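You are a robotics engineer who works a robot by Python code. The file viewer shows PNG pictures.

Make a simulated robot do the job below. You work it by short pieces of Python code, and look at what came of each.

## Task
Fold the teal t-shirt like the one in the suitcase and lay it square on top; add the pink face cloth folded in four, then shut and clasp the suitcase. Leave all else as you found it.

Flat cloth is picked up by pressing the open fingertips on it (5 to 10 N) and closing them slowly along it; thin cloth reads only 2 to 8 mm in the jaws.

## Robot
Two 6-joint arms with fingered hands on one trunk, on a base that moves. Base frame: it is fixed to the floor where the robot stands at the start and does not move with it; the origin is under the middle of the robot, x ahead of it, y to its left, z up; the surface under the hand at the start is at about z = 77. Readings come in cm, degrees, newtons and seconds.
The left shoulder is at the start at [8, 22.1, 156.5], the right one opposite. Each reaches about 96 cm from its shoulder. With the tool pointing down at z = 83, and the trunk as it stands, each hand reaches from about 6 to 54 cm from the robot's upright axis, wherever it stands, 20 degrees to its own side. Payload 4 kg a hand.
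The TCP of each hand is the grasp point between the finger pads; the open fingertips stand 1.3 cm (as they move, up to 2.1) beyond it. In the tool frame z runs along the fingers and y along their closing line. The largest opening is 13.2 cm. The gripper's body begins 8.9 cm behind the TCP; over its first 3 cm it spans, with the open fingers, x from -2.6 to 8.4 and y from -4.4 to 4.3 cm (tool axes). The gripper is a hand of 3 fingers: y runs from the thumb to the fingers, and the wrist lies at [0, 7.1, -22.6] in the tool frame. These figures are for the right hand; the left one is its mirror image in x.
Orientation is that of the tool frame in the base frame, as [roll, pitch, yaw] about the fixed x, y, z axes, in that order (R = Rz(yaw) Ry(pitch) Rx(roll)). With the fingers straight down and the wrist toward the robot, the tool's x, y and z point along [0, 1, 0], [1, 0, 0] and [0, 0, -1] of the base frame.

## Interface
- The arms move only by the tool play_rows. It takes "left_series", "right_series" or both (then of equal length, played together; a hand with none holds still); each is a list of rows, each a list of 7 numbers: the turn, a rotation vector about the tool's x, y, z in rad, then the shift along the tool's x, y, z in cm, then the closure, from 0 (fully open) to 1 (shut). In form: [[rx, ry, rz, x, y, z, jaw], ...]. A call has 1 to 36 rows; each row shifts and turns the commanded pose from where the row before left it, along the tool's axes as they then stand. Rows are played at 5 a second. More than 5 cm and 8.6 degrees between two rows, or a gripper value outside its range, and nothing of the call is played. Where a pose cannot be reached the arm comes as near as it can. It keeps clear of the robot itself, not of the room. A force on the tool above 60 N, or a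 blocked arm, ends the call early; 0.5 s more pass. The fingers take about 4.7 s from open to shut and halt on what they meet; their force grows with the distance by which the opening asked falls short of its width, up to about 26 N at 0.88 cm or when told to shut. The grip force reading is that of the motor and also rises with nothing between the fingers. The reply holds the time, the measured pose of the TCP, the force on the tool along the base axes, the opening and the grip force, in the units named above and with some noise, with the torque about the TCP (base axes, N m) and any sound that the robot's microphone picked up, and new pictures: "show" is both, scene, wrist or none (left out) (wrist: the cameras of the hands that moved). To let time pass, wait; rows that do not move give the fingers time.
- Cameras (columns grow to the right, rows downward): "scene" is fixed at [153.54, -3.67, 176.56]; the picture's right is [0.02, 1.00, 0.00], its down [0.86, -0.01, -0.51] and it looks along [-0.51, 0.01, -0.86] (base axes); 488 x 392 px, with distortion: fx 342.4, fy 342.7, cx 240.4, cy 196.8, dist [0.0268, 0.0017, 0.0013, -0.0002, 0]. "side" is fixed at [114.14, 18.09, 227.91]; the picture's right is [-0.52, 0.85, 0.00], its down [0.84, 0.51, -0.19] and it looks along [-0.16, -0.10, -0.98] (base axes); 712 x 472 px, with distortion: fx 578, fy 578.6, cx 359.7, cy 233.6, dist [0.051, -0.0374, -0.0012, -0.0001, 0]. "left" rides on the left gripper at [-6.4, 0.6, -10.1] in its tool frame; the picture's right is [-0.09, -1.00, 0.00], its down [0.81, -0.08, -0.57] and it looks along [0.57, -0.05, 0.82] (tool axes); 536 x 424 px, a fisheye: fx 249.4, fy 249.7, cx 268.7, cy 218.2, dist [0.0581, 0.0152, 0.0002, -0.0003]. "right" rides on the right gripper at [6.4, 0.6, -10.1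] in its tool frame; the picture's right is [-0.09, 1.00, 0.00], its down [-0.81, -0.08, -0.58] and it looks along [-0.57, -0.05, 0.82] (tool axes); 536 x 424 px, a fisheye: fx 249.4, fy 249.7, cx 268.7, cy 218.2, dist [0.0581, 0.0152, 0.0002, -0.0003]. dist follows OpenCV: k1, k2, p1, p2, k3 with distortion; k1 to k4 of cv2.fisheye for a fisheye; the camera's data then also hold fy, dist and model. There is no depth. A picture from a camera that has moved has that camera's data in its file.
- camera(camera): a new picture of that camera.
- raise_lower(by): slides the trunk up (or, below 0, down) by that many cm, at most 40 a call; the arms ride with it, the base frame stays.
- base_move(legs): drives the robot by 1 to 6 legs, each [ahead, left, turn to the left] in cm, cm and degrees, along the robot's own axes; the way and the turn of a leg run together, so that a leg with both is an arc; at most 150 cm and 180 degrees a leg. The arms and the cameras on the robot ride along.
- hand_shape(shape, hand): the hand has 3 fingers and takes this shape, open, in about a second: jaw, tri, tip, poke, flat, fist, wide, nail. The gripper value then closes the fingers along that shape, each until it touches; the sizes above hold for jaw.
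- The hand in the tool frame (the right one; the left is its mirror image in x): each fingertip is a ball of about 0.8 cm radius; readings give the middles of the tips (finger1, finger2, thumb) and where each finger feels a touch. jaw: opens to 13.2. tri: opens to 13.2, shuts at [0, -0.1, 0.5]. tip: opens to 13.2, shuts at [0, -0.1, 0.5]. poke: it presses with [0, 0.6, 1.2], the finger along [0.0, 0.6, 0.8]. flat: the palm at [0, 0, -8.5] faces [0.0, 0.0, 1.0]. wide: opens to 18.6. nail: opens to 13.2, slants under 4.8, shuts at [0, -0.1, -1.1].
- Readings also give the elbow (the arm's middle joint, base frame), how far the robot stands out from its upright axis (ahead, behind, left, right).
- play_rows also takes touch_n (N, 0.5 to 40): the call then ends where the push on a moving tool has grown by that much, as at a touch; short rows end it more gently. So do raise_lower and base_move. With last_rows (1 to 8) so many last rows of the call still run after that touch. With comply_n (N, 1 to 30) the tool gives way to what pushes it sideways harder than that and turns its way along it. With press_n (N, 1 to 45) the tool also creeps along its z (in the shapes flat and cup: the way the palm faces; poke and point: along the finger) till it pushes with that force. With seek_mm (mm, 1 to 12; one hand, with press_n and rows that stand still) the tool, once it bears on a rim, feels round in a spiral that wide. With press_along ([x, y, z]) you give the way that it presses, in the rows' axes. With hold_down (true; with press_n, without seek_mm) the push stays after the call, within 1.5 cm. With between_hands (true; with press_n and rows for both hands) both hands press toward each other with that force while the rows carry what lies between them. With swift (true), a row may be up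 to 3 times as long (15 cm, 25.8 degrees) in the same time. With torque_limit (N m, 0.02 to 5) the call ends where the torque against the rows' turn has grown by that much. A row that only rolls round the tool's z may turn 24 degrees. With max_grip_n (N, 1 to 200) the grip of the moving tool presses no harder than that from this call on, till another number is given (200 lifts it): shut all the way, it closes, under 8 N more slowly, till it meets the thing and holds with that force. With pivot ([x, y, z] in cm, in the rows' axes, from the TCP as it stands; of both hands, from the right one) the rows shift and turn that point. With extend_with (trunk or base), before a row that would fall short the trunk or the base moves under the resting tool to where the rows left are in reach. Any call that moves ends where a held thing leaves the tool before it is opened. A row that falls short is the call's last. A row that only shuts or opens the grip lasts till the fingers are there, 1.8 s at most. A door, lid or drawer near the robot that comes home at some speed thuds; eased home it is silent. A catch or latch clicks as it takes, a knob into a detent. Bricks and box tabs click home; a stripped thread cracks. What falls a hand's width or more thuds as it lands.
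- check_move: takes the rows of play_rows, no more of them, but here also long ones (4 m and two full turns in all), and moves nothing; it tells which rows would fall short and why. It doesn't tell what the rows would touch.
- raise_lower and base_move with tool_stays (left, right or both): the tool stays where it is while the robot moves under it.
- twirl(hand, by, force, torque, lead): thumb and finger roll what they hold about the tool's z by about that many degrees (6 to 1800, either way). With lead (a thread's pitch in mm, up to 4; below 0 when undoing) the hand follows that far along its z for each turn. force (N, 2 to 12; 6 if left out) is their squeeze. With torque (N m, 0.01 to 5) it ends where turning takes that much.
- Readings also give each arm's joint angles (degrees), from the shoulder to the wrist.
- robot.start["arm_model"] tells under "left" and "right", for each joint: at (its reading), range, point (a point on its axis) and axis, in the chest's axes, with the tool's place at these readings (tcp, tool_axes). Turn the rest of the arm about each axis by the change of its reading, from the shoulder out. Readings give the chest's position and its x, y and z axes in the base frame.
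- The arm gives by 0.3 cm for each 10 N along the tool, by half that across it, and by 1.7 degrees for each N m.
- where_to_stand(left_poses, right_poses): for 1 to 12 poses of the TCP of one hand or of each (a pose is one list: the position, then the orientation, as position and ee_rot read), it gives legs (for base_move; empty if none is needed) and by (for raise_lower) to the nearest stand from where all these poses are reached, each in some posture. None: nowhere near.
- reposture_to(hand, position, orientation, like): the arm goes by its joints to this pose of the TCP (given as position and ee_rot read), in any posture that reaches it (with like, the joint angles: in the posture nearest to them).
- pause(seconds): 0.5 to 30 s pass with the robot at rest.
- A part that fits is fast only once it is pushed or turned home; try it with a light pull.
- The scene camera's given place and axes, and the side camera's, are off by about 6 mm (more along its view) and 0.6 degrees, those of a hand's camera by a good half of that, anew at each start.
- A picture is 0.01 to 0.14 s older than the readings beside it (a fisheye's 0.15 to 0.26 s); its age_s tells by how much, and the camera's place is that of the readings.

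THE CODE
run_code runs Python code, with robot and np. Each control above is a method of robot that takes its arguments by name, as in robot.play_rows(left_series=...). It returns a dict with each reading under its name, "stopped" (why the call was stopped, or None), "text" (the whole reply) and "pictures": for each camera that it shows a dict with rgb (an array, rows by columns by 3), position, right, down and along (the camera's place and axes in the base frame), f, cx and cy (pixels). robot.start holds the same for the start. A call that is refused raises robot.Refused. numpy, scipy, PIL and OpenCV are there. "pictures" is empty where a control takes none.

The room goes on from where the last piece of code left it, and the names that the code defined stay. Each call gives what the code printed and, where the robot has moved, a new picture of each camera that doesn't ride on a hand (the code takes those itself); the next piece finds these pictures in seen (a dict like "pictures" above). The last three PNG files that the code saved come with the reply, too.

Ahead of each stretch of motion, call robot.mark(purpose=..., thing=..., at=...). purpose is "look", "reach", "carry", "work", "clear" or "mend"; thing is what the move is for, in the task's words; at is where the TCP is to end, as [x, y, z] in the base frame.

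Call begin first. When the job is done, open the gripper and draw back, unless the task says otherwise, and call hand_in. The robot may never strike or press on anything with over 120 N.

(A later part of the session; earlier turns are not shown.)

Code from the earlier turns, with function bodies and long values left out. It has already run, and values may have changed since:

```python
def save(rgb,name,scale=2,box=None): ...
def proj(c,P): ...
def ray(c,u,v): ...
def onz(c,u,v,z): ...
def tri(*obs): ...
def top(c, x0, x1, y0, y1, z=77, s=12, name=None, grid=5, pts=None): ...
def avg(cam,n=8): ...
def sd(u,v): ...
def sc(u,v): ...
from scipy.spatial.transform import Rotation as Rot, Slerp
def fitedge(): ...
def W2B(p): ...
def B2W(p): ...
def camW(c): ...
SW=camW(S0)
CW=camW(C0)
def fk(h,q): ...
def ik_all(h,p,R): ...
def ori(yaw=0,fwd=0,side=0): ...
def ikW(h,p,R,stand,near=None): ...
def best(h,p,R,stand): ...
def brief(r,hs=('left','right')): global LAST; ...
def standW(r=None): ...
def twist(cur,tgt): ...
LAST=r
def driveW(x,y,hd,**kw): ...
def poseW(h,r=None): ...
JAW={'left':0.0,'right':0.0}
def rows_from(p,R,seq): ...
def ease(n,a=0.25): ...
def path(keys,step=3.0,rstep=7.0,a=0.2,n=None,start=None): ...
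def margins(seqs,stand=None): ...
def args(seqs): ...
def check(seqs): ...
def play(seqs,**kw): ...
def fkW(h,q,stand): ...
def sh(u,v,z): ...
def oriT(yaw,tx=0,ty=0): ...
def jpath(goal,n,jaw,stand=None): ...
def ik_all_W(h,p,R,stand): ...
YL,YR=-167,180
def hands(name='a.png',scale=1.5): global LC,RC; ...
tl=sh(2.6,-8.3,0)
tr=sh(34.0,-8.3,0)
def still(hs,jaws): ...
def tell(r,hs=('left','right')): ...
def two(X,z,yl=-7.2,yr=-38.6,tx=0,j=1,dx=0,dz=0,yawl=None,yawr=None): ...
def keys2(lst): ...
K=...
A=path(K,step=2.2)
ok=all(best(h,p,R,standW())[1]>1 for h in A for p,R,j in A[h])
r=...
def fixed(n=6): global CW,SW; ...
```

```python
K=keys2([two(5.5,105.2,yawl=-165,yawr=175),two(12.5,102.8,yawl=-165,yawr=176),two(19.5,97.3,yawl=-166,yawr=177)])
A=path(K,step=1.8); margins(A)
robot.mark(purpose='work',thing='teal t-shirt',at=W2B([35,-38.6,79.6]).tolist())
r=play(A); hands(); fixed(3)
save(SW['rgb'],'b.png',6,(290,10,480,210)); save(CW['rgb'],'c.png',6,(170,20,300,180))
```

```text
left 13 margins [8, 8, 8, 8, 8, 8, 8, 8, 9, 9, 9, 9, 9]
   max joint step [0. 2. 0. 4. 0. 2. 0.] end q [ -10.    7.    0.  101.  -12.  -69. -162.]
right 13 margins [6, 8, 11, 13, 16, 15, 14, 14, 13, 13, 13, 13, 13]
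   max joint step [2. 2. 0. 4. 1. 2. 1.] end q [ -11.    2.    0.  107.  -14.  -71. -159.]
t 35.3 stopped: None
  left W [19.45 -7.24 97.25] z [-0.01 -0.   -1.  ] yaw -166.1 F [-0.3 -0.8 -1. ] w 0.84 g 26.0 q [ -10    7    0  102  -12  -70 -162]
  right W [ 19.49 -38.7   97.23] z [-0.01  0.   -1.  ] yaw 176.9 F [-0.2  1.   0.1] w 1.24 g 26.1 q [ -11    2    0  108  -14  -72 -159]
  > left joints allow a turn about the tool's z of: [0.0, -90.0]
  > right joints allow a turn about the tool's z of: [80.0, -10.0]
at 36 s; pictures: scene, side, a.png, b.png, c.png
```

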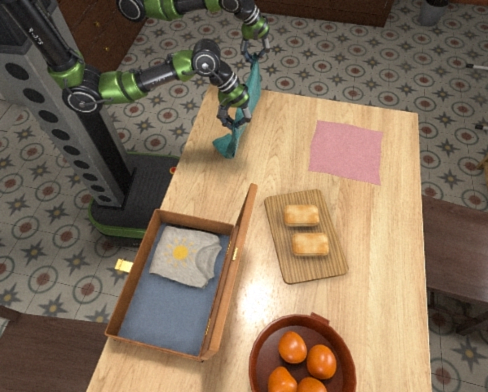

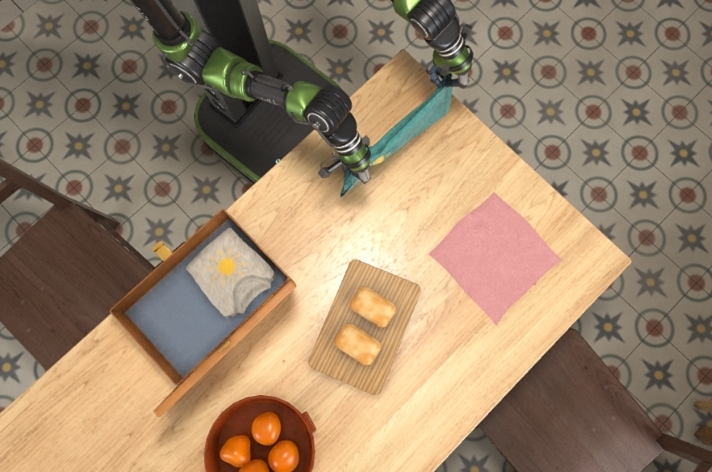

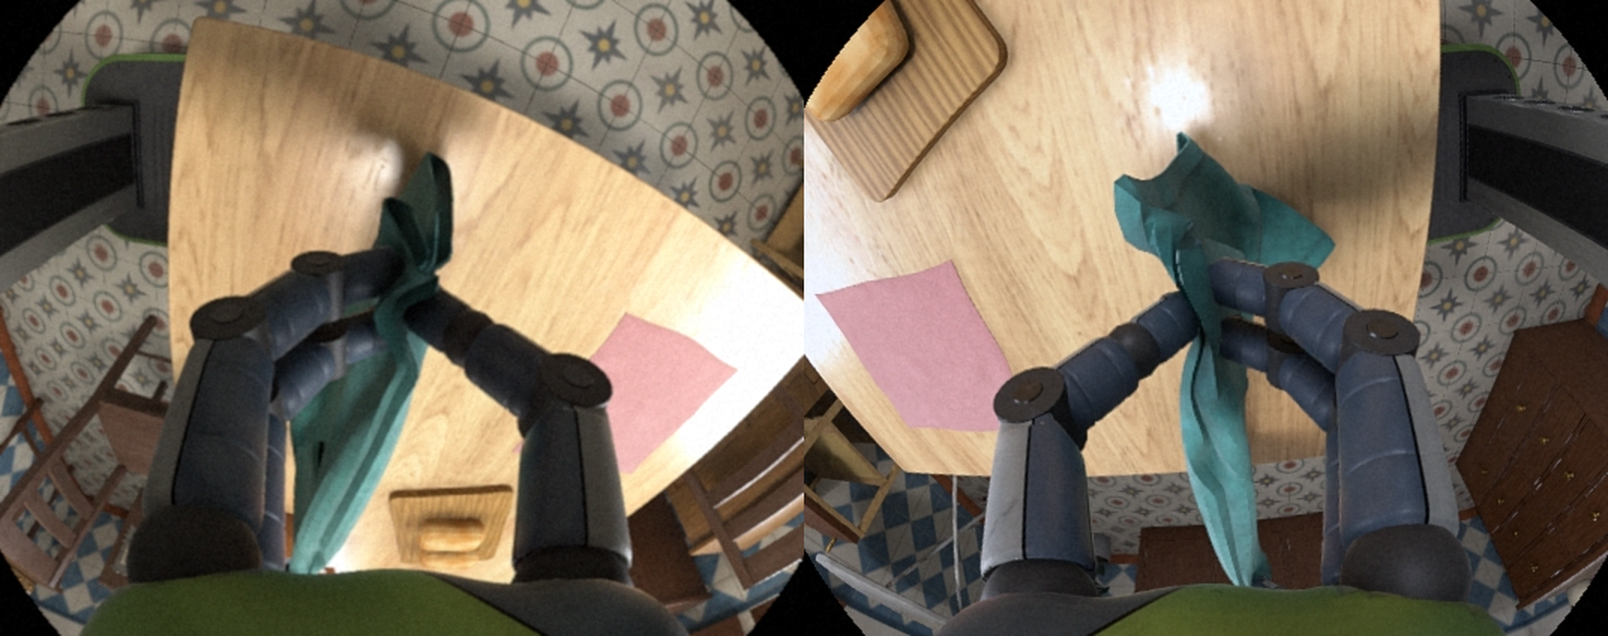

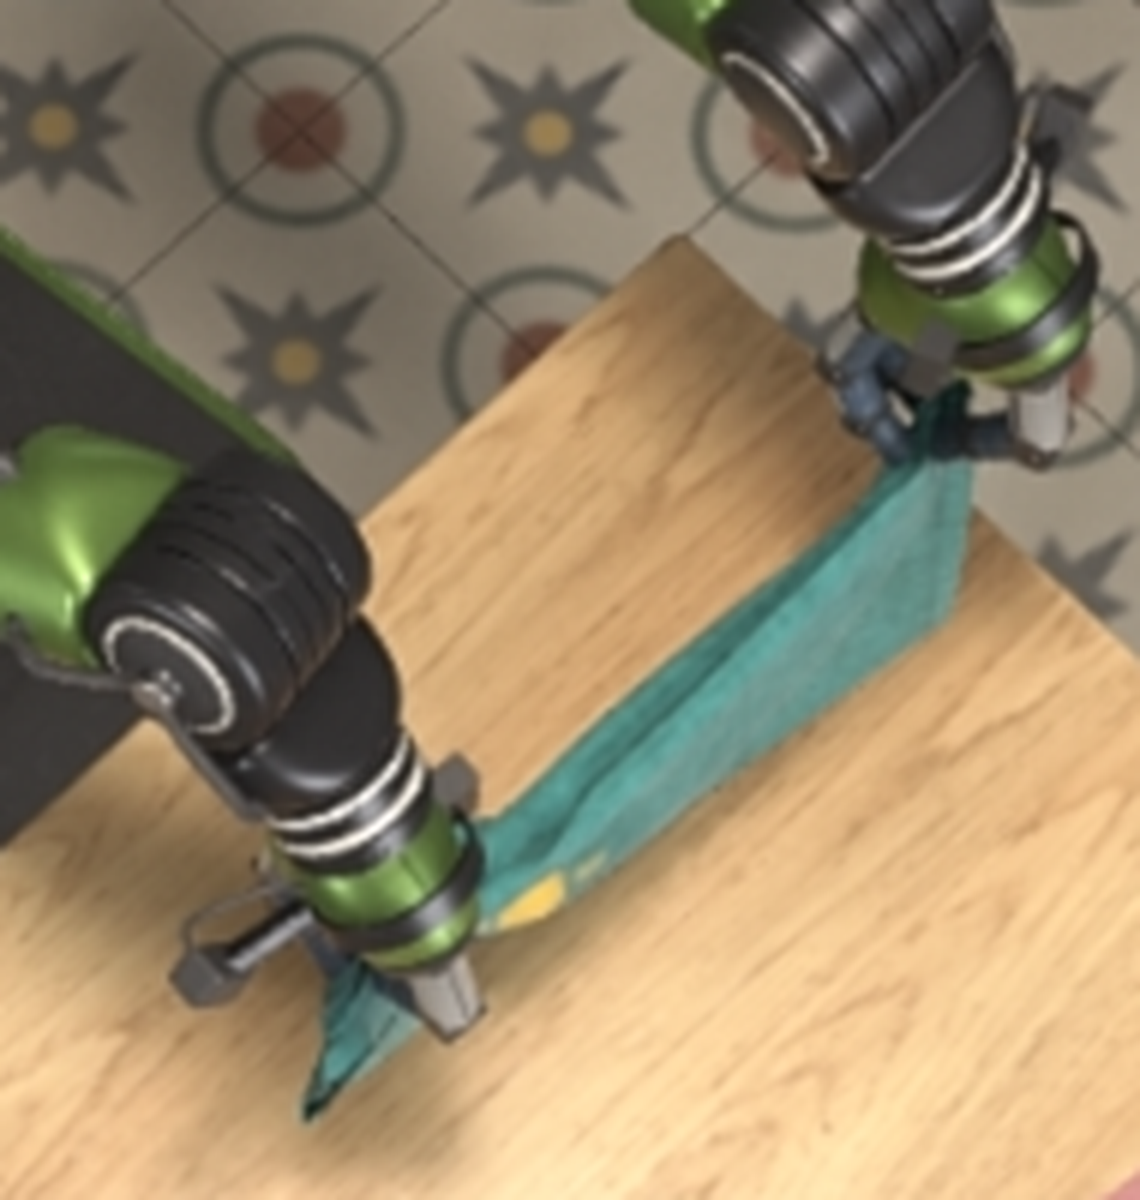

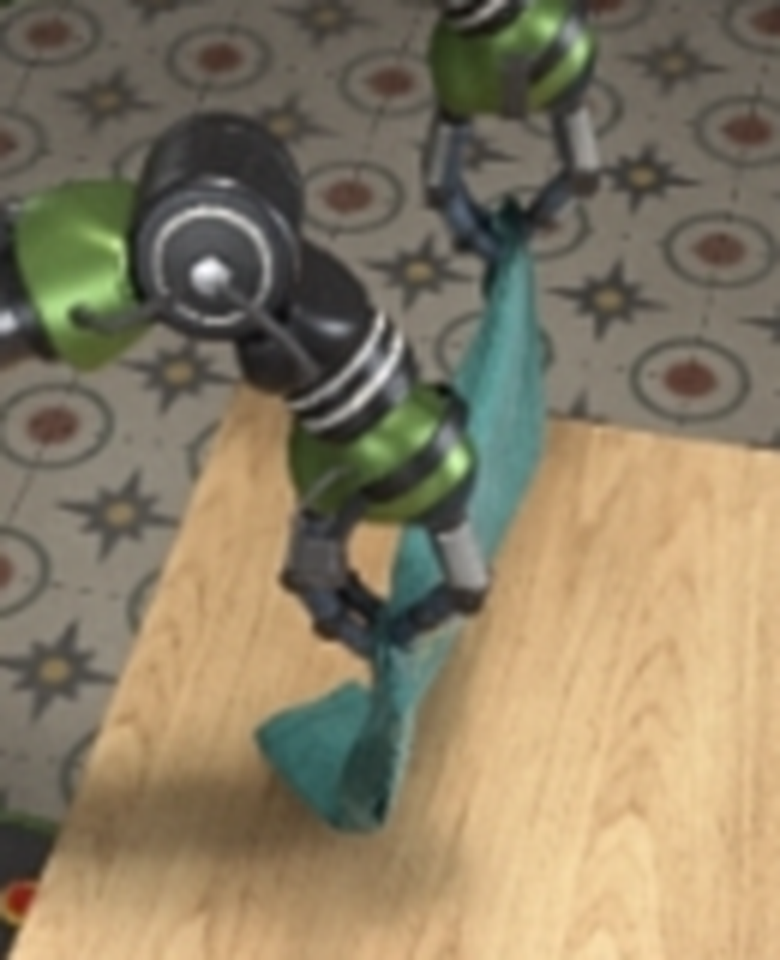

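```python
def virt(goals,stand,via=None,verbose=True):
    """check goal poses given for another stand, by mapping them into the present one"""
    s0=standW(); Ra=Rot.from_euler('z',s0[2]-stand[2],degrees=True).as_matrix()
    f=lambda p,R:(Ra@(np.asarray(p,float)-[stand[0],stand[1],stand[3]])+[s0[0],s0[1],s0[3]],Ra@R)
    seqs={h:[(*f(p,R),1.0) for p,R in g] for h,g in goals.items()}
    t=robot.check_move(**args(seqs))['text']
    t=' | '.join(l for l in t.split('\n') if 'fingertips' not in l)
    if verbose: print('   ',[int(best(h,*g[-1],stand)[1]) for h,g in goals.items()],t[:420])
    return t
st=(0,0,0,145)
for sep in (11,13):
  for tilt in (0,8,15):
    for yw in (170,155):
        print('side by side',sep,tilt,yw)
        virt({'left':[([52,sep/2,79],oriT(-yw,0,-tilt))],'right':[([52,-sep/2,79],oriT(yw,0,tilt))]},st)
for ang in (20,45):
  for tilt in (10,20):
    d=np.array([-np.sin(np.radians(ang)),np.cos(np.radians(ang)),0])*6; Rz=Rot.from_euler('z',ang,degrees=True).as_matrix()
    print('angle',ang,tilt)
    virt({'left':[(np.array([52,0,79])+d,Rz@oriT(-170,0,-tilt))],'right':[(np.array([52,0,79])-d,Rz@oriT(170-ang,0,tilt))]},st)
```

```text
side by side 11 0 170
    [37, 37] every row is in reach
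side by side 11 0 155
    [52, 52] left hand would fall short: row 1 (row 1: the arm would meet the other arm; short by 2.5 cm and 3.0 degrees; another posture of the arm reaches the last pose; with extend_with the robot looks for a place from which the rows are in reach) | right hand would fall short: row 1 (row 1: the arm would meet the other arm; short by 2.2 cm and 2.0 degrees; another posture of the arm reaches the last pose; with extend_with the
side by side 11 8 170
    [33, 33] every row is in reach
side by side 11 8 155
    [51, 51] every row is in reach
side by side 11 15 170
    [28, 28] every row is in reach
side by side 11 15 155
    [48, 48] every row is in reach
side by side 13 0 170
    [36, 36] every row is in reach
side by side 13 0 155
    [53, 53] every row is in reach
side by side 13 8 170
    [31, 31] every row is in reach
side by side 13 8 155
    [50, 50] every row is in reach
side by side 13 15 170
    [26, 26] every row is in reach
side by side 13 15 155
    [46, 46] every row is in reach
angle 20 10
    [56, 29] every row is in reach
angle 20 20
    [59, 21] every row is in reach
angle 45 10
    [37, 29] every row is in reach
angle 45 20
    [47, 22] every row is in reach
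at 36 s; pictures: scene, side
```

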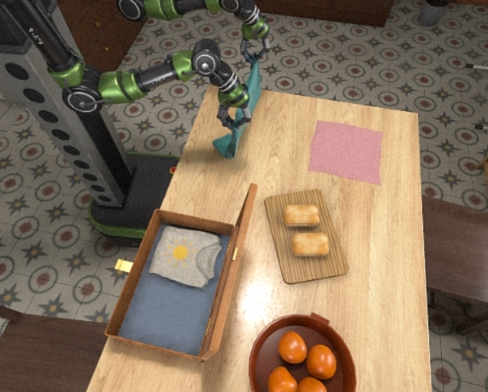

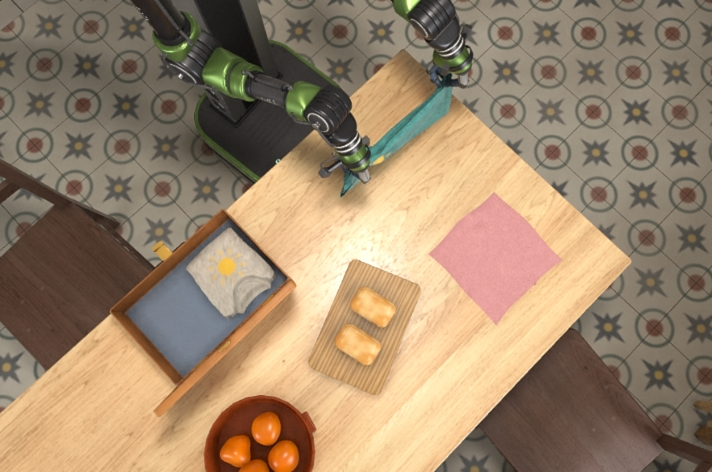

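```python
from scipy.optimize import minimize
def ik_fast_margin(h,p,R,st):
    q,g=best(h,p,R,st)
    return g
def fit_ori(h,p,yaw,st,tx=0,ty=0,wt=2.0,need=6,ymax=70,tmax=20,sing=18):
    bestc=None
    for dy in np.arange(-ymax,ymax+1,5):
        for a in np.arange(-tmax,tmax+1,5):
            for b in np.arange(-tmax,tmax+1,5):
                c=dy*dy+wt*wt*(a*a+b*b)
                if bestc is None or c<bestc[0]:
                    q,g=best(h,p,oriT(yaw+dy,tx+a,ty+b),st)
                    if g>=need and q[5]<-sing and q[3]>25: bestc=(c,yaw+dy,tx+a,ty+b,int(g),q.round())
    return bestc
# cache the zero pose for speed
_fk=fk; _Z={h:_fk(h,[0]*7) for h in('left','right')}
def fk(h,q):
    if not np.any(q): return _Z[h]
    return _fk(h,q)
ph=np.radians(50); e=np.array([np.sin(ph),np.cos(ph),0]); f=np.array([np.cos(ph),-np.sin(ph),0])
Rf=np.array([17,-53,0.]); Lf=Rf+31.4*e
st0=standW(); S2=(-26,-31,-10,149.5)
for s,z,st in((37,107.7,st0),(28.5,102.8,st0),(21.5,97.3,st0),(21.5,97.3,S2),(10,89,S2),(0,79.6,S2)):
    for h,P,yw in(('left',Lf,137),('right',Rf,124)):
        p=P-s*f+[0,0,z]; print(s,h,p.round(1),fit_ori(h,p,yw,st,tmax=15,ymax=60))
# base outline from the hand camera
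for u,v in((290,66),(335,110),(322,225),(290,250),(165,95)): pass
top(SW,-70,10,-65,10,24,10,'a.png')
```

```text
37 left [ 17.3  -4.5 107.7] (np.float64(0.0), np.int64(137), np.int64(0), np.int64(0), 18, array([  3.,  13.,   0., 112.,  31., -96., 139.]))
37 right [ -6.8 -24.7 107.7] (np.float64(1900.0), np.int64(154), np.int64(5), np.int64(15), 6, array([ -61.,  -13.,    0.,  140.,  -42., -109., -100.]))
28.5 left [ 22.7 -11.  102.8] (np.float64(0.0), np.int64(137), np.int64(0), np.int64(0), 31, array([ -6.,  17.,   0.,  97.,  27., -83., 141.]))
28.5 right [ -1.3 -31.2 102.8] (np.float64(500.0), np.int64(144), np.int64(0), np.int64(5), 6, array([ -44.,  -12.,    0.,  132.,  -39., -108., -108.]))
21.5 left [ 27.2 -16.3  97.3] (np.float64(0.0), np.int64(137), np.int64(0), np.int64(0), 31, array([-12.,  22.,   0.,  80.,  25., -70., 141.]))
21.5 right [  3.2 -36.5  97.3] (np.float64(0.0), np.int64(124), np.int64(0), np.int64(0), 6, array([ -33.,  -10.,    0.,  119.,  -42., -108.,  -99.]))
21.5 left [ 27.2 -16.3  97.3] (np.float64(0.0), np.int64(137), np.int64(0), np.int64(0), 31, array([  9.,  -1.,   0., 110.,  26., -78., 140.]))
21.5 right [  3.2 -36.5  97.3] (np.float64(100.0), np.int64(134), np.int64(0), np.int64(0), 8, array([ -58.,  -10.,    0.,  120.,  -42., -107., -100.]))
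10 left [ 34.6 -25.2  89. ] (np.float64(0.0), np.int64(137), np.int64(0), np.int64(0), 28, array([ -2.,  11.,   0.,  82.,  23., -59., 144.]))
10 right [ 10.6 -45.3  89. ] (np.float64(0.0), np.int64(124), np.int64(0), np.int64(0), 25, array([-37.,  -9.,   0., 104., -40., -90., -99.]))
0 left [ 41.1 -32.8  79.6] (np.float64(0.0), np.int64(137), np.int64(0), np.int64(0), 25, array([ -9.,  35.,   0.,  27.,  33., -29., 132.]))
0 right [ 17.  -53.   79.6] (np.float64(0.0), np.int64(124), np.int64(0), np.int64(0), 47, array([ -21.,   -1.,    0.,   81.,  -40.,  -67., -101.]))
at 36 s; pictures: a.png
```

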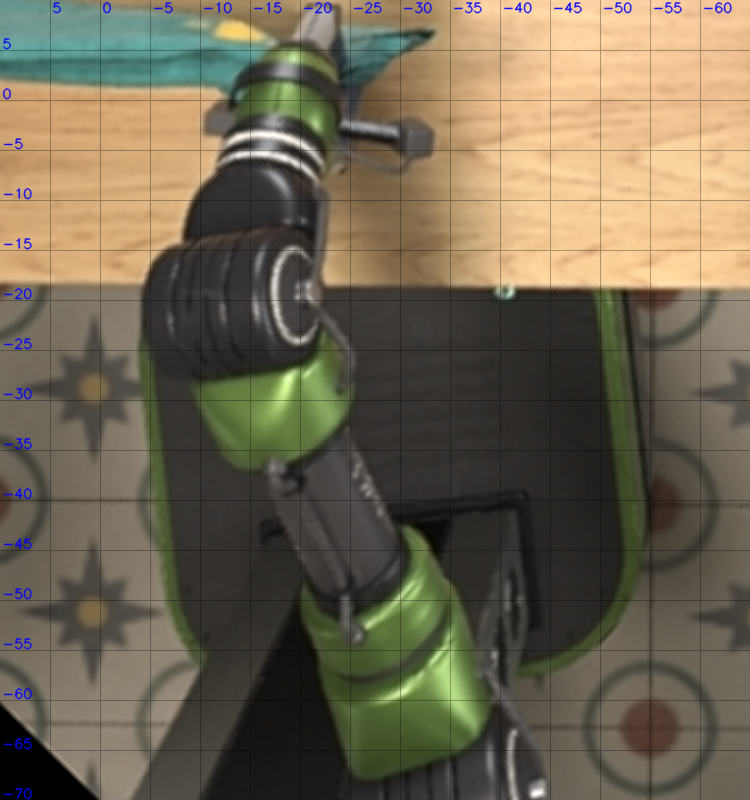

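```python
def fit_ori(h,p,yaw,st,tx=0,ty=0,wt=2.0,need=6,ymax=70,tmax=20,sing=18):
    c=[(dy*dy+wt*wt*(a*a+b*b),dy,a,b) for dy in range(-ymax,ymax+1,5) for a in range(-tmax,tmax+1,5) for b in range(-tmax,tmax+1,5)]
    for cost,dy,a,b in sorted(c):
        q,g=best(h,p,oriT(yaw+dy,tx+a,ty+b),st)
        if g>=need and q[5]<-sing and q[3]>25 and q[6]<100: return (yaw+dy,tx+a,ty+b,int(g),q.round().astype(int).tolist())
for Rf in (np.array([17,-53,0.]),):
  Lf=Rf+31.4*e
  for S in (st0,(-26,-27,-15,149.5),(-32,-20,-20,149.5)):
    print(np.round(S,1))
    for s,z in((37,107.7),(28.5,102.8),(21.5,97.3),(10,89),(0,79.6)):
        print('  ',s,[fit_ori(h,P-s*f+[0,0,z],yw,S,tmax=20,ymax=65,wt=1.5,need=5) for h,P,yw in(('left',Lf,137),('right',Rf,124))])
```

```text
[-34.6 -29.2   6.7 149.5]
   37 [(97, 15, 0, 8, [6, 11, 0, 113, 46, -107, 100]), (154, 5, 15, 6, [-61, -13, 0, 140, -42, -109, -100])]
   28.5 [(97, 15, 0, 21, [-4, 14, 0, 99, 41, -94, 99]), (139, 5, 5, 5, [-47, -13, 0, 132, -44, -109, -101])]
   21.5 [(102, 10, -10, 33, [-6, 21, 0, 78, 50, -81, 99]), (124, 0, 0, 6, [-33, -10, 0, 119, -42, -108, -99])]
   10 [(117, 5, -5, 23, [-17, 45, 0, 26, 49, -48, 100]), (124, 0, 0, 30, [-13, -8, 0, 104, -39, -85, -105])]
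   0 [None, (124, 0, 0, 51, [2, 1, 0, 78, -39, -63, -106])]
[-26.  -27.  -15.  149.5]
   37 [(112, 20, 0, 5, [41, -19, 0, 141, 50, -101, 99]), (154, 5, 15, 5, [-83, -13, 0, 140, -42, -109, -100])]
   28.5 [(107, 20, -5, 18, [26, -15, 0, 129, 48, -88, 100]), (139, 5, 5, 5, [-69, -13, 0, 132, -44, -109, -101])]
   21.5 [(177, 5, 5, 5, [-3, -7, 0, 115, -16, -66, -166]), (124, 0, 0, 6, [-55, -10, 0, 120, -42, -108, -99])]
   10 [(167, 5, 5, 6, [-10, 7, 0, 86, -16, -51, -166]), (124, 0, 0, 30, [-34, -8, 0, 104, -39, -85, -105])]
   0 [(122, 5, -10, 32, [-3, 29, 0, 35, 59, -36, 99]), (124, 0, 0, 51, [-20, 1, 0, 78, -39, -63, -106])]
[-32.  -20.  -20.  149.5]
   37 [(97, 20, 0, 10, [30, -12, 0, 136, 45, -102, 99]), (144, 10, 0, 5, [-75, -9, 0, 135, -52, -110, -113])]
   28.5 [(177, 10, 0, 5, [3, -9, 0, 125, -12, -68, -167]), (129, 0, 0, 6, [-54, -5, 0, 125, -43, -109, -114])]
   21.5 [(172, 5, 0, 5, [-1, 1, 0, 107, -11, -64, -167]), (124, 0, 0, 17, [-42, -5, 0, 114, -39, -97, -112])]
   10 [(162, 5, 5, 5, [-8, 17, 0, 72, -15, -48, -167]), (124, 0, 0, 38, [-26, 2, 0, 94, -36, -76, -116])]
   0 [None, (124, 0, 0, 58, [-15, 15, 0, 60, -38, -54, -112])]
at 36 s; pictures: none, as the robot has not moved
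```

```python
print('hem corner',tri((SW,448,113),(CW,260.8,91)),'sleeve tip',onz(CW,170+257/6-.5,20+735/6-.5,77.2).round(1))
robot.mark(purpose='work',thing='teal t-shirt',at=W2B([40.5,-38.6,79.6]).tolist())
r=robot.base_move(legs=[[10.5,-1.0,0]],tool_stays='both'); tell(r); print(np.round(standW(),1))
K=keys2([two(24.5,94.6,yawl=-166,yawr=177),two(31.5,89,yawl=-166,yawr=178)])
A=path(K,step=1.8); margins(A)
if all(best(h,p,R,standW())[1]>1 for h in A for p,R,j in A[h]):
    r=play(A); hands(); fixed(3)
    save(SW['rgb'],'b.png',6,(320,40,510,240)); save(CW['rgb'],'c.png',6,(190,30,330,190))
```

```text
hem corner (array([22.46, -6.24, 81.84]), [0.37, 0.37]) sleeve tip [  8.9 -31.5  77.2]
t 39.0 stopped: None
  left W [19.32 -7.23 97.26] z [-0. -0. -1.] yaw -166.1 F [-0.1 -0.  -1.6] w 0.84 g 26.1 q [ -12   -9    0  119  -13  -72 -161]
  right W [ 19.3  -38.74  97.21] z [-0.01  0.   -1.  ] yaw 176.8 F [-0.2  0.9 -0.2] w 1.24 g 25.8 q [ -17  -13    0  123  -18  -73 -154]
   left {'fingertips': [[-1.17, 0.72, 0.36], [1.23, 0.69, 0.3], [-0.01, -0.78, 0.17]]}
   right {'fingertips': [[1.22, 0.79, 0.34], [-1.3, 0.87, 0.31], [0.07, -1.01, 0.1]]}
[-24.7 -28.6   6.1 149.5]
left 10 margins [11, 11, 11, 11, 11, 12, 12, 13, 13, 13]
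   max joint step [0. 2. 0. 4. 0. 2. 1.] end q [ -10.    9.    0.   84.  -14.  -56. -158.]
right 10 margins [17, 16, 16, 15, 15, 14, 14, 14, 13, 13]
   max joint step [1. 2. 0. 4. 0. 2. 1.] end q [ -10.    4.    0.   91.  -14.  -57. -158.]
t 41.8 stopped: None
  left W [31.43 -7.2  89.06] z [ 0.  0. -1.] yaw -166.1 F [ 0.1 -0.7 -1. ] w 0.84 g 25.9 q [ -10    8    0   86  -14  -56 -158]
  right W [ 31.44 -38.54  89.06] z [ 0.  0. -1.] yaw 177.9 F [-0.6  0.8  0.3] w 1.24 g 26.0 q [ -10    2    0   93  -14  -58 -158]
  > left joints allow a turn about the tool's z of: [10.0, -120.0]
  > right joints allow a turn about the tool's z of: [110.0, -10.0]
at 42 s; pictures: scene, side, a.png, b.png, c.png
```

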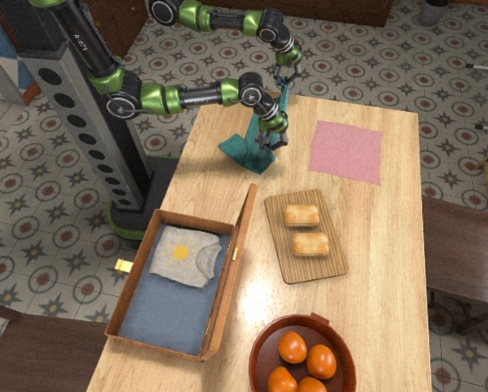

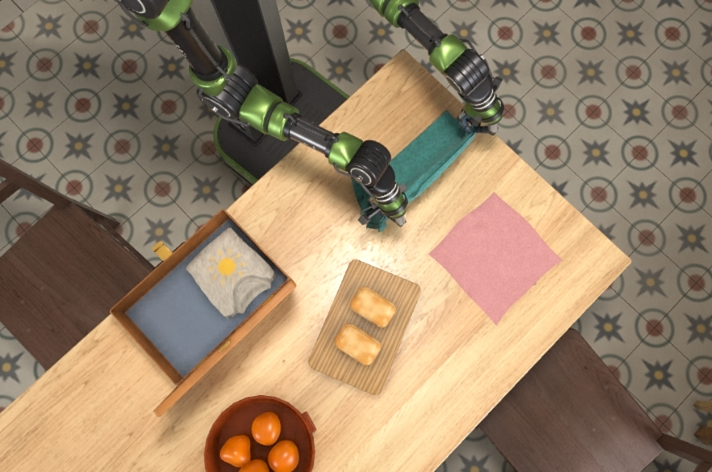

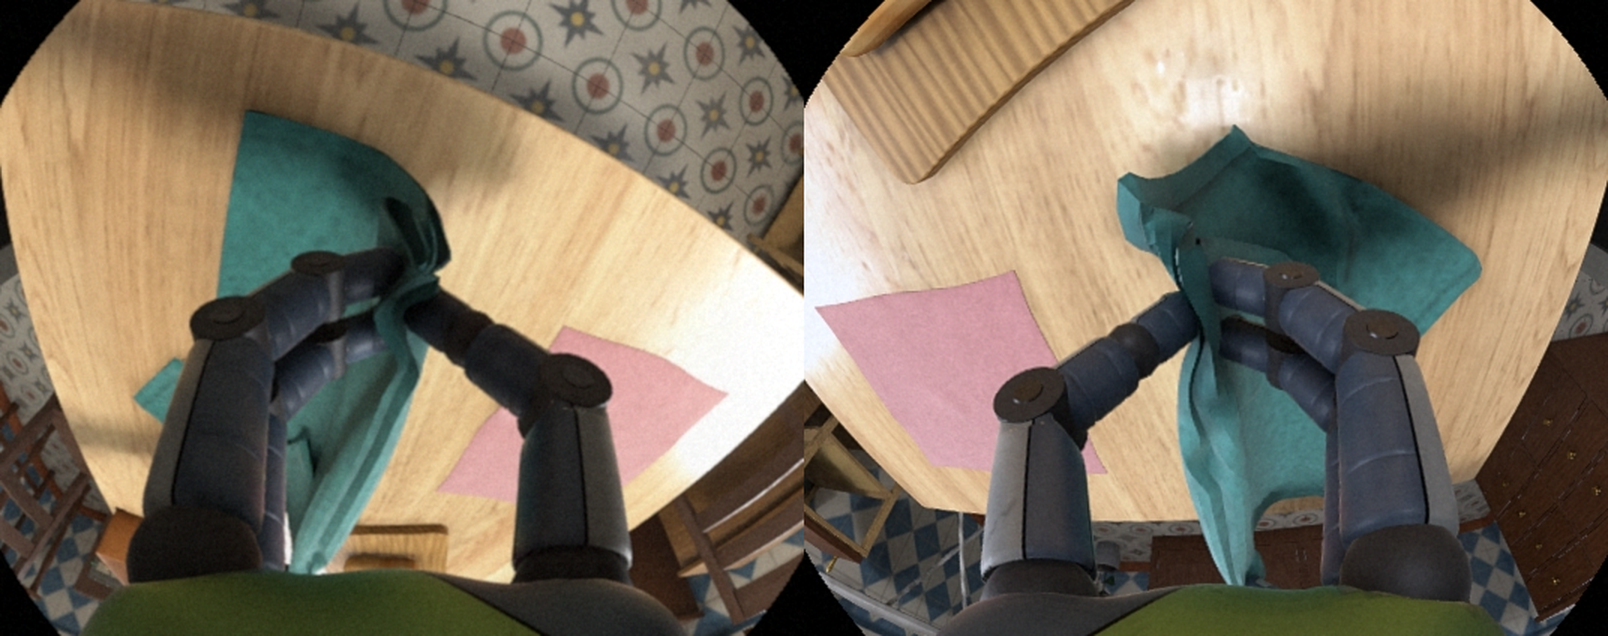

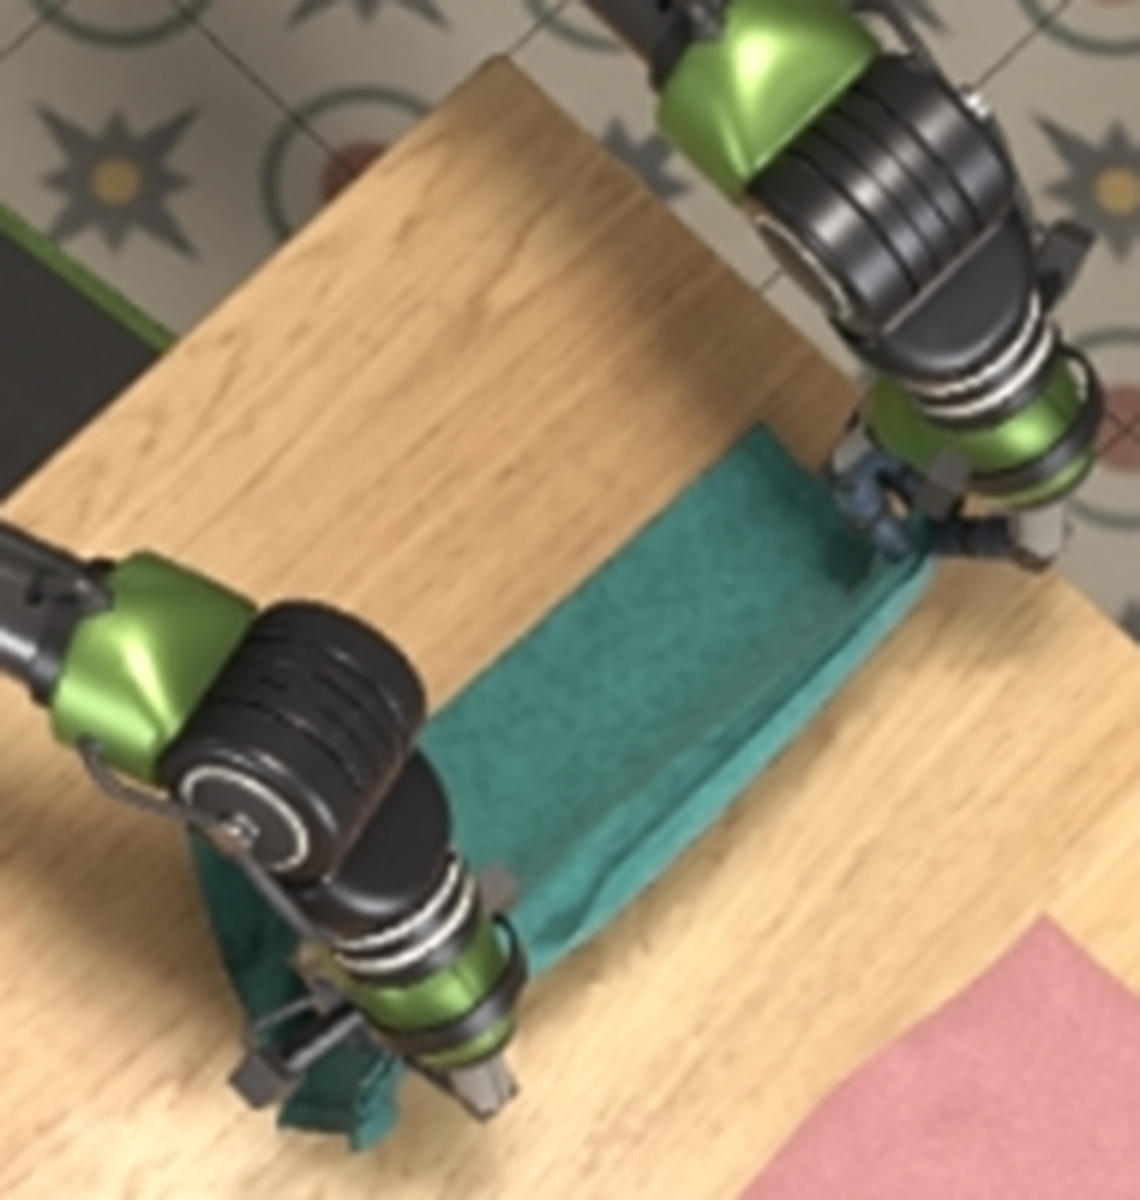

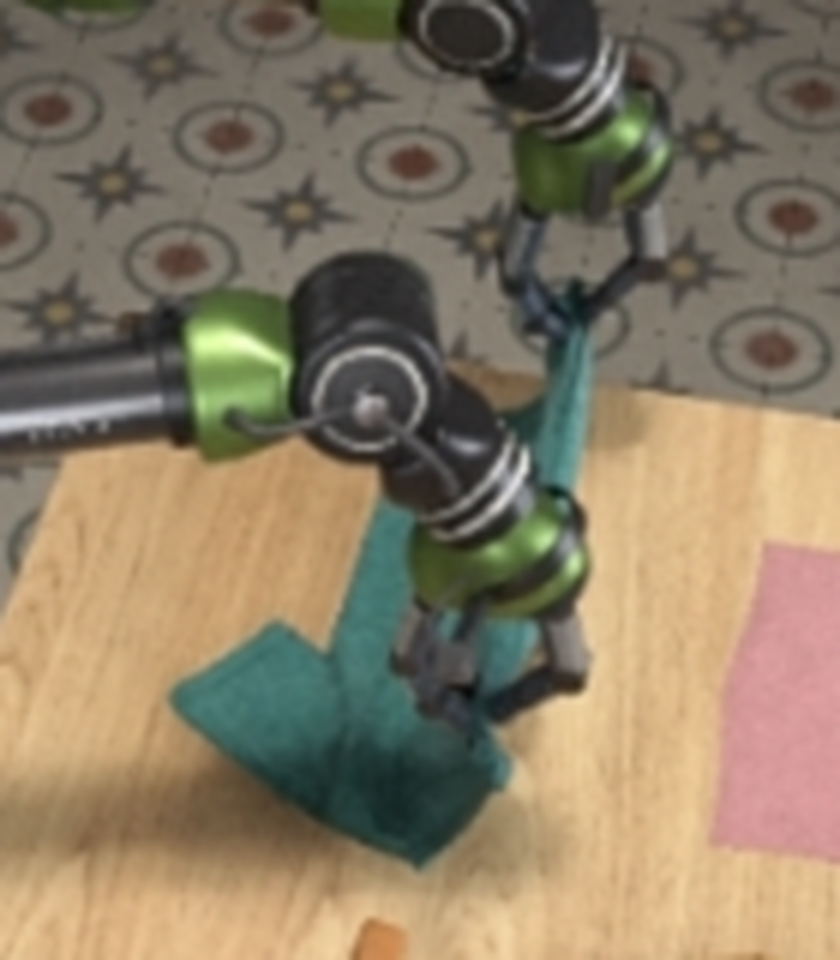

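```python
hc=onz(LC,247/1.5-.5,111/1.5-.5,77.3); print('hem A',hc.round(1),onz(SW,320+762/6-.5,40+422/6-.5,77.3).round(1))
print('tip A',onz(RC,1481/1.5-536-.5,262/1.5-.5,77.3).round(1),onz(CW,190+172/6-.5,30+697/6-.5,77.3).round(1),'armpit',onz(CW,190+330/6-.5,30+655/6-.5,77.3).round(1))
Xe=hc[0]+20.3
K=keys2([two(31.4+(Xe-31.4)*0.62,83.6,yawl=-166,yawr=178),two(Xe,79.3,yawl=-166,yawr=178)])
A=path(K,step=1.6); margins(A)
if all(best(h,p,R,standW())[1]>1 for h in A for p,R,j in A[h]):
    r=play(A); hands(); fixed(3)
    top(LC,5,50,-30,5,77.3,16,'b.png'); top(RC,5,50,-52,-17,77.3,16,'c.png')
```

```text
hem A [21.2 -4.3 77.3] [21.1 -4.1 77.3]
tip A [ 12.  -33.   77.3] [ 11.5 -32.8  77.3] armpit [ 20.3 -27.4  77.3]
left 11 margins [13, 14, 15, 15, 16, 17, 19, 21, 24, 23, -99]
   max joint step [ 0.  5.  0. 12.  5.  6.  5.] end q [  -9.   37.    0.   25.  -27.  -25. -142.]
right 11 margins [14, 14, 14, 14, 14, 15, 15, 16, 17, 19, 19]
   max joint step [0. 3. 0. 6. 1. 3. 1.] end q [  -7.   26.    0.   43.  -19.  -31. -152.]
at 42 s; pictures: none, as the robot has not moved
```

```python
K=keys2([two(37.6,83.6,yawl=-166,yawr=178,tx=3),two(41.4,79.3,yawl=-166,yawr=178,tx=6)])
A=path(K,step=1.6); margins(A)
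if all(best(h,p,R,standW())[1]>1 for h in A for p,R,j in A[h]):
    r=play(A); hands(); fixed(3)
    top(LC,5,50,-30,5,77.3,16,'b.png'); top(RC,5,50,-52,-17,77.3,16,'c.png')
```

```text
left 11 margins [13, 14, 15, 16, 17, 19, 20, 23, 27, 31, 30]
   max joint step [0. 3. 0. 7. 4. 4. 5.] end q [  -9.   31.    0.   32.  -32.  -22. -137.]
right 11 margins [14, 14, 14, 15, 15, 16, 17, 19, 21, 24, 25]
   max joint step [0. 2. 0. 5. 2. 4. 2.] end q [  -8.   21.    0.   49.  -25.  -27. -146.]
t 44.9 stopped: None
  left W [41.44 -7.28 79.28] z [ 0.1   0.   -0.99] yaw -166.0 F [-0.5  0.4  0.3] w 0.84 g 25.9 q [ -10   28    0   38  -29  -24 -140]
  right W [ 41.32 -38.66  79.29] z [ 0.1  0.  -1. ] yaw 178.0 F [-1.2  1.1  0.6] w 1.24 g 25.9 q [  -8   19    0   53  -23  -30 -148]
  > left joints allow a turn about the tool's z of: [0.0, -30.0]
  > right joints allow a turn about the tool's z of: [70.0, -10.0]
at 45 s; pictures: scene, side, a.png, b.png, c.png
```

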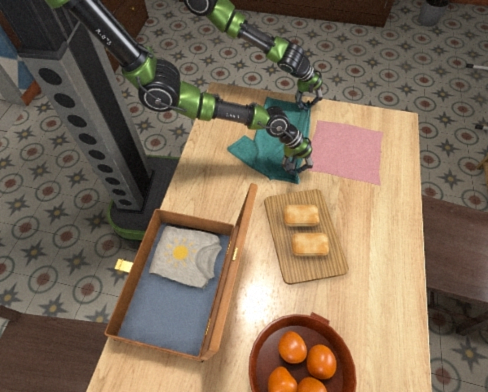

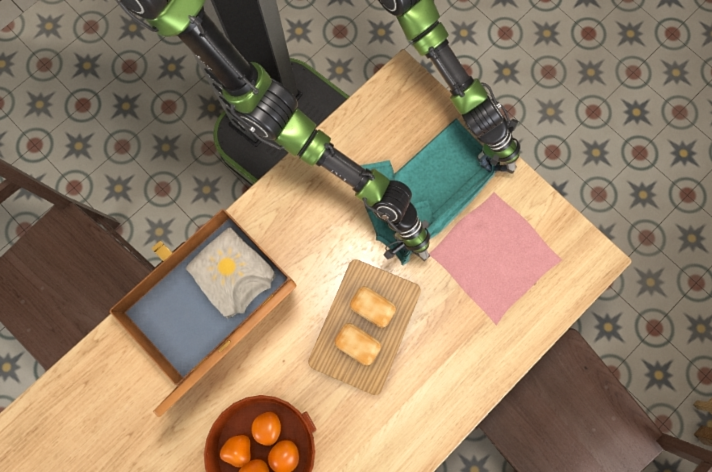

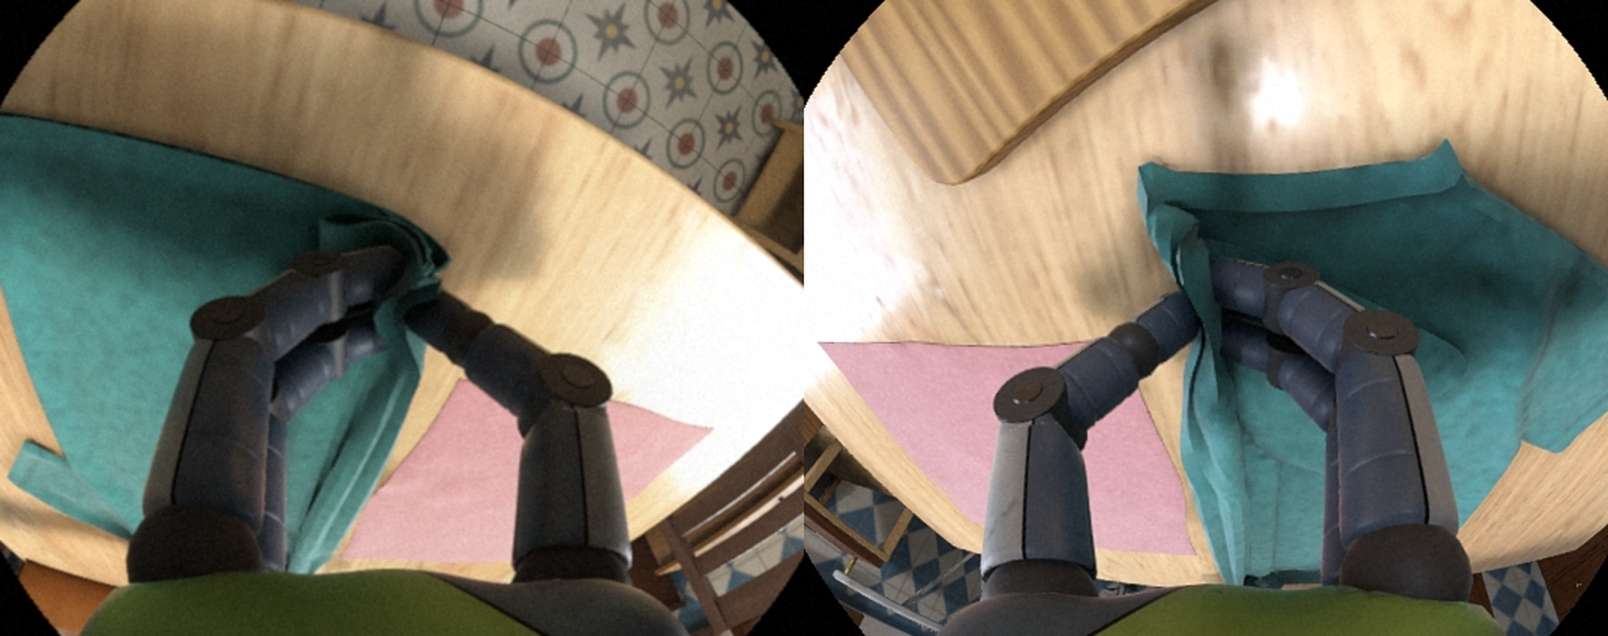

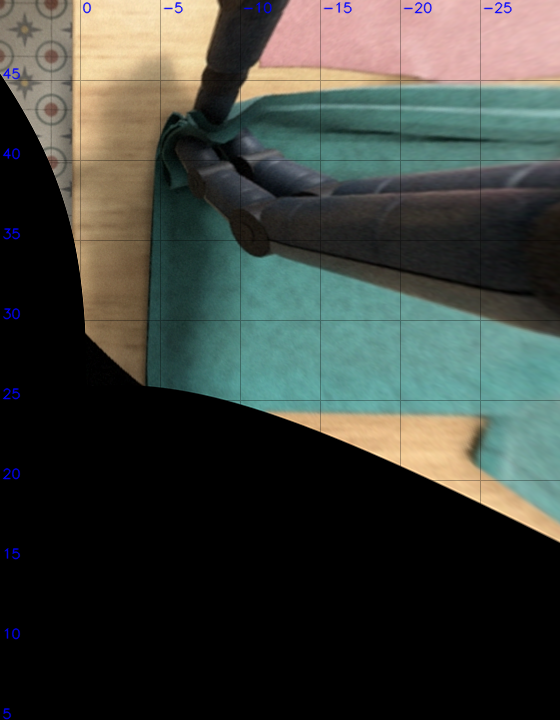

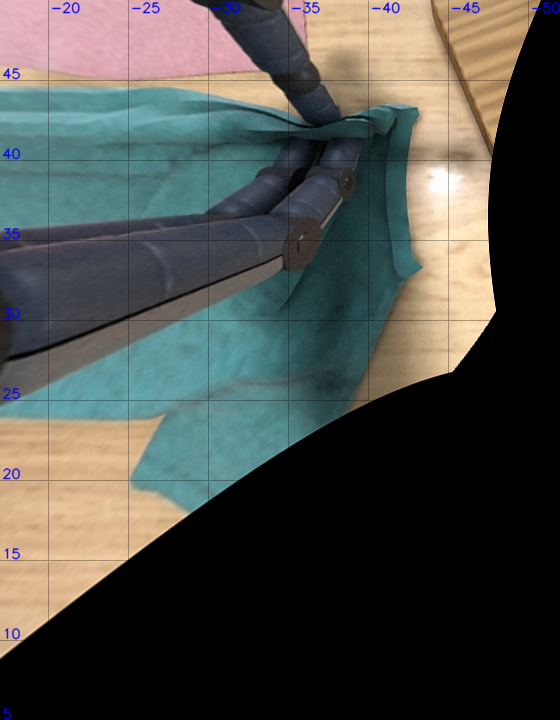

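```python
A={'left':[],'right':[]}
for X,z,tx,j in[(41.5,79.3,6.5,.93),(41.7,79.3,7.5,.87),(42.0,79.35,8.5,.82),(42.3,79.4,9.5,.78),(42.6,79.4,10.5,.75),(43.2,79.45,12,.75),(44,79.5,14,.75),(44.9,79.6,16,.75),(45.7,80.0,17.5,.75),(46.1,81.2,18,.75),(46,83,17,.75),(45,85,15,.74),(43,86.8,11,.73),(40,88,7,.72),(37,88.5,4,.72),(35,88.5,2,.72)]:
    a,b=two(X,z,yawl=-166,yawr=178,tx=tx,j=j); A['left'].append(a); A['right'].append(b)
margins(A); check(A)
if all(best(h,p,R,standW())[1]>1 for h in A for p,R,j in A[h]):
    robot.mark(purpose='clear',thing='teal t-shirt',at=W2B([35,-38.6,88.5]).tolist())
    r=play(A); hands(); fixed(3)
    a=top(LC,10,52,-26,2,77.4,18); b=top(RC,10,52,-50,-26,77.4,18)
    top(SW,8,55,-52,3,77.4,16,'b.png'); top(CW,8,55,-52,3,77.4,16,'c.png')
```

```text
left 16 margins [30, 30, 30, 29, 29, 27, 23, 15, -99, 23, 35, 33, 23, 18, 16, 15]
   max joint step [ 0.  4.  0. 11. 29.  9. 30.] end q [ -10.   14.    0.   77.  -15.  -51. -157.]
right 16 margins [26, 27, 29, 30, 32, 36, 42, 40, 39, 43, 36, 26, 19, 15, 14, 13]
   max joint step [ 1.  3.  0.  8. 12.  9. 12.] end q [  -9.    8.    0.   84.  -14.  -53. -158.]
n 16 max step [(np.float64(3.23), np.float64(4.0)), (np.float64(3.23), np.float64(4.0))]
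every row is in reach
left fingertips at the last pose, as now bent (base frame): [[51.5, 17.1, 88.1], [53.9, 17.2, 88.2], [52.7, 18.7, 88.4]]
right fingertips at the last pose, as now bent (base frame): [[84.3, 9.5, 88.1], [81.9, 10.0, 88.1], [83.6, 11.5, 88.4]]
at 45 s; pictures: scene, side
```

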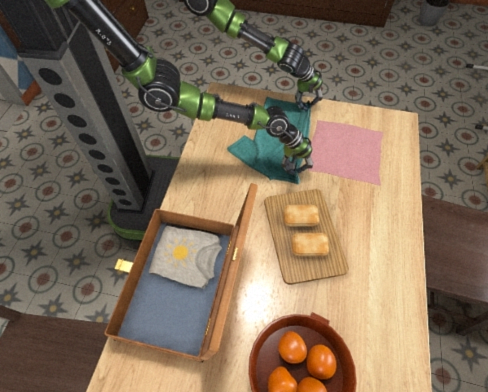

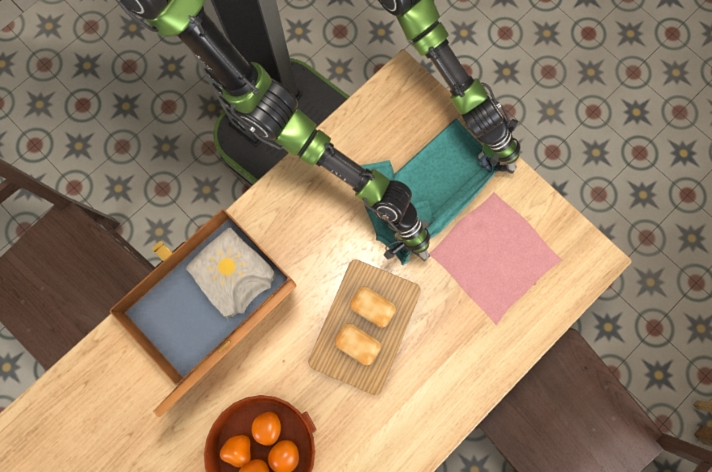

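```python
def standW(r=None):
    r=r or LAST; x,y,hd=r['robot x, y, heading']; p=B2W(r['chest position'])
    return (p[0],p[1],hd-76.2,p[2]-0.3)
def baseW():
    x,y,hd=LAST['robot x, y, heading']; p=B2W([x,y,0]); return np.array([p[0],p[1],hd-76.2])
A={'left':[],'right':[]}
for X,z,tx,j in[(41.5,79.3,6.5,.93),(41.7,79.3,7.5,.87),(42.0,79.35,8.5,.82),(42.3,79.4,9.5,.78),(42.6,79.4,10.5,.75),(43.1,79.45,12,.75),(43.8,79.5,13.5,.75),(44.5,79.7,15,.75),(45.1,80.3,16,.75),(45.4,81.5,16,.75),(45.2,83.2,15,.75),(44.2,85,13,.74),(42.3,86.8,10,.73),(39.7,88,7,.72),(37,88.5,4,.72),(35,88.5,2,.72)]:
    a,b=two(X,z,yawl=-166,yawr=178,tx=tx,j=j); A['left'].append(a); A['right'].append(b)
margins(A)
def safe(A,m=1): return all(best(h,p,R,standW())[1]>m for h in A for p,R,j in A[h])
if safe(A):
    robot.mark(purpose='clear',thing='teal t-shirt',at=W2B([35,-38.6,88.5]).tolist())
    r=play(A); hands(); fixed(3)
    top(SW,8,55,-52,3,77.4,16,'b.png'); top(CW,8,55,-52,3,77.4,16,'c.png')
```

```text
left 16 margins [32, 33, 35, 35, 35, 34, 31, 29, 30, 35, 36, 27, 21, 17, 15, 14]
   max joint step [ 0.  3.  0.  9. 12.  8. 13.] end q [ -10.   13.    0.   79.  -14.  -52. -157.]
right 16 margins [25, 26, 28, 29, 31, 34, 38, 42, 43, 38, 30, 23, 18, 15, 14, 14]
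   max joint step [1. 3. 0. 7. 7. 7. 8.] end q [ -10.    7.    0.   86.  -15.  -53. -158.]
t 48.6 stopped: None
  left W [34.94 -7.11 88.52] z [ 0.04 -0.   -1.  ] yaw -165.7 F [ 0.2  0.6 -1. ] w 3.56 g 0.0 q [ -10   12    0   79  -15  -52 -157]
  right W [ 34.98 -38.6   88.45] z [ 0.04 -0.   -1.  ] yaw 178.1 F [-0.3  0.3  0.1] w 3.68 g 0.0 q [  -9    6    0   87  -15  -53 -158]
  > left joints allow a turn about the tool's z of: [10.0, -340.0]
  > right joints allow a turn about the tool's z of: [120.0, -10.0]
at 49 s; pictures: scene, side, a.png, b.png, c.png
```

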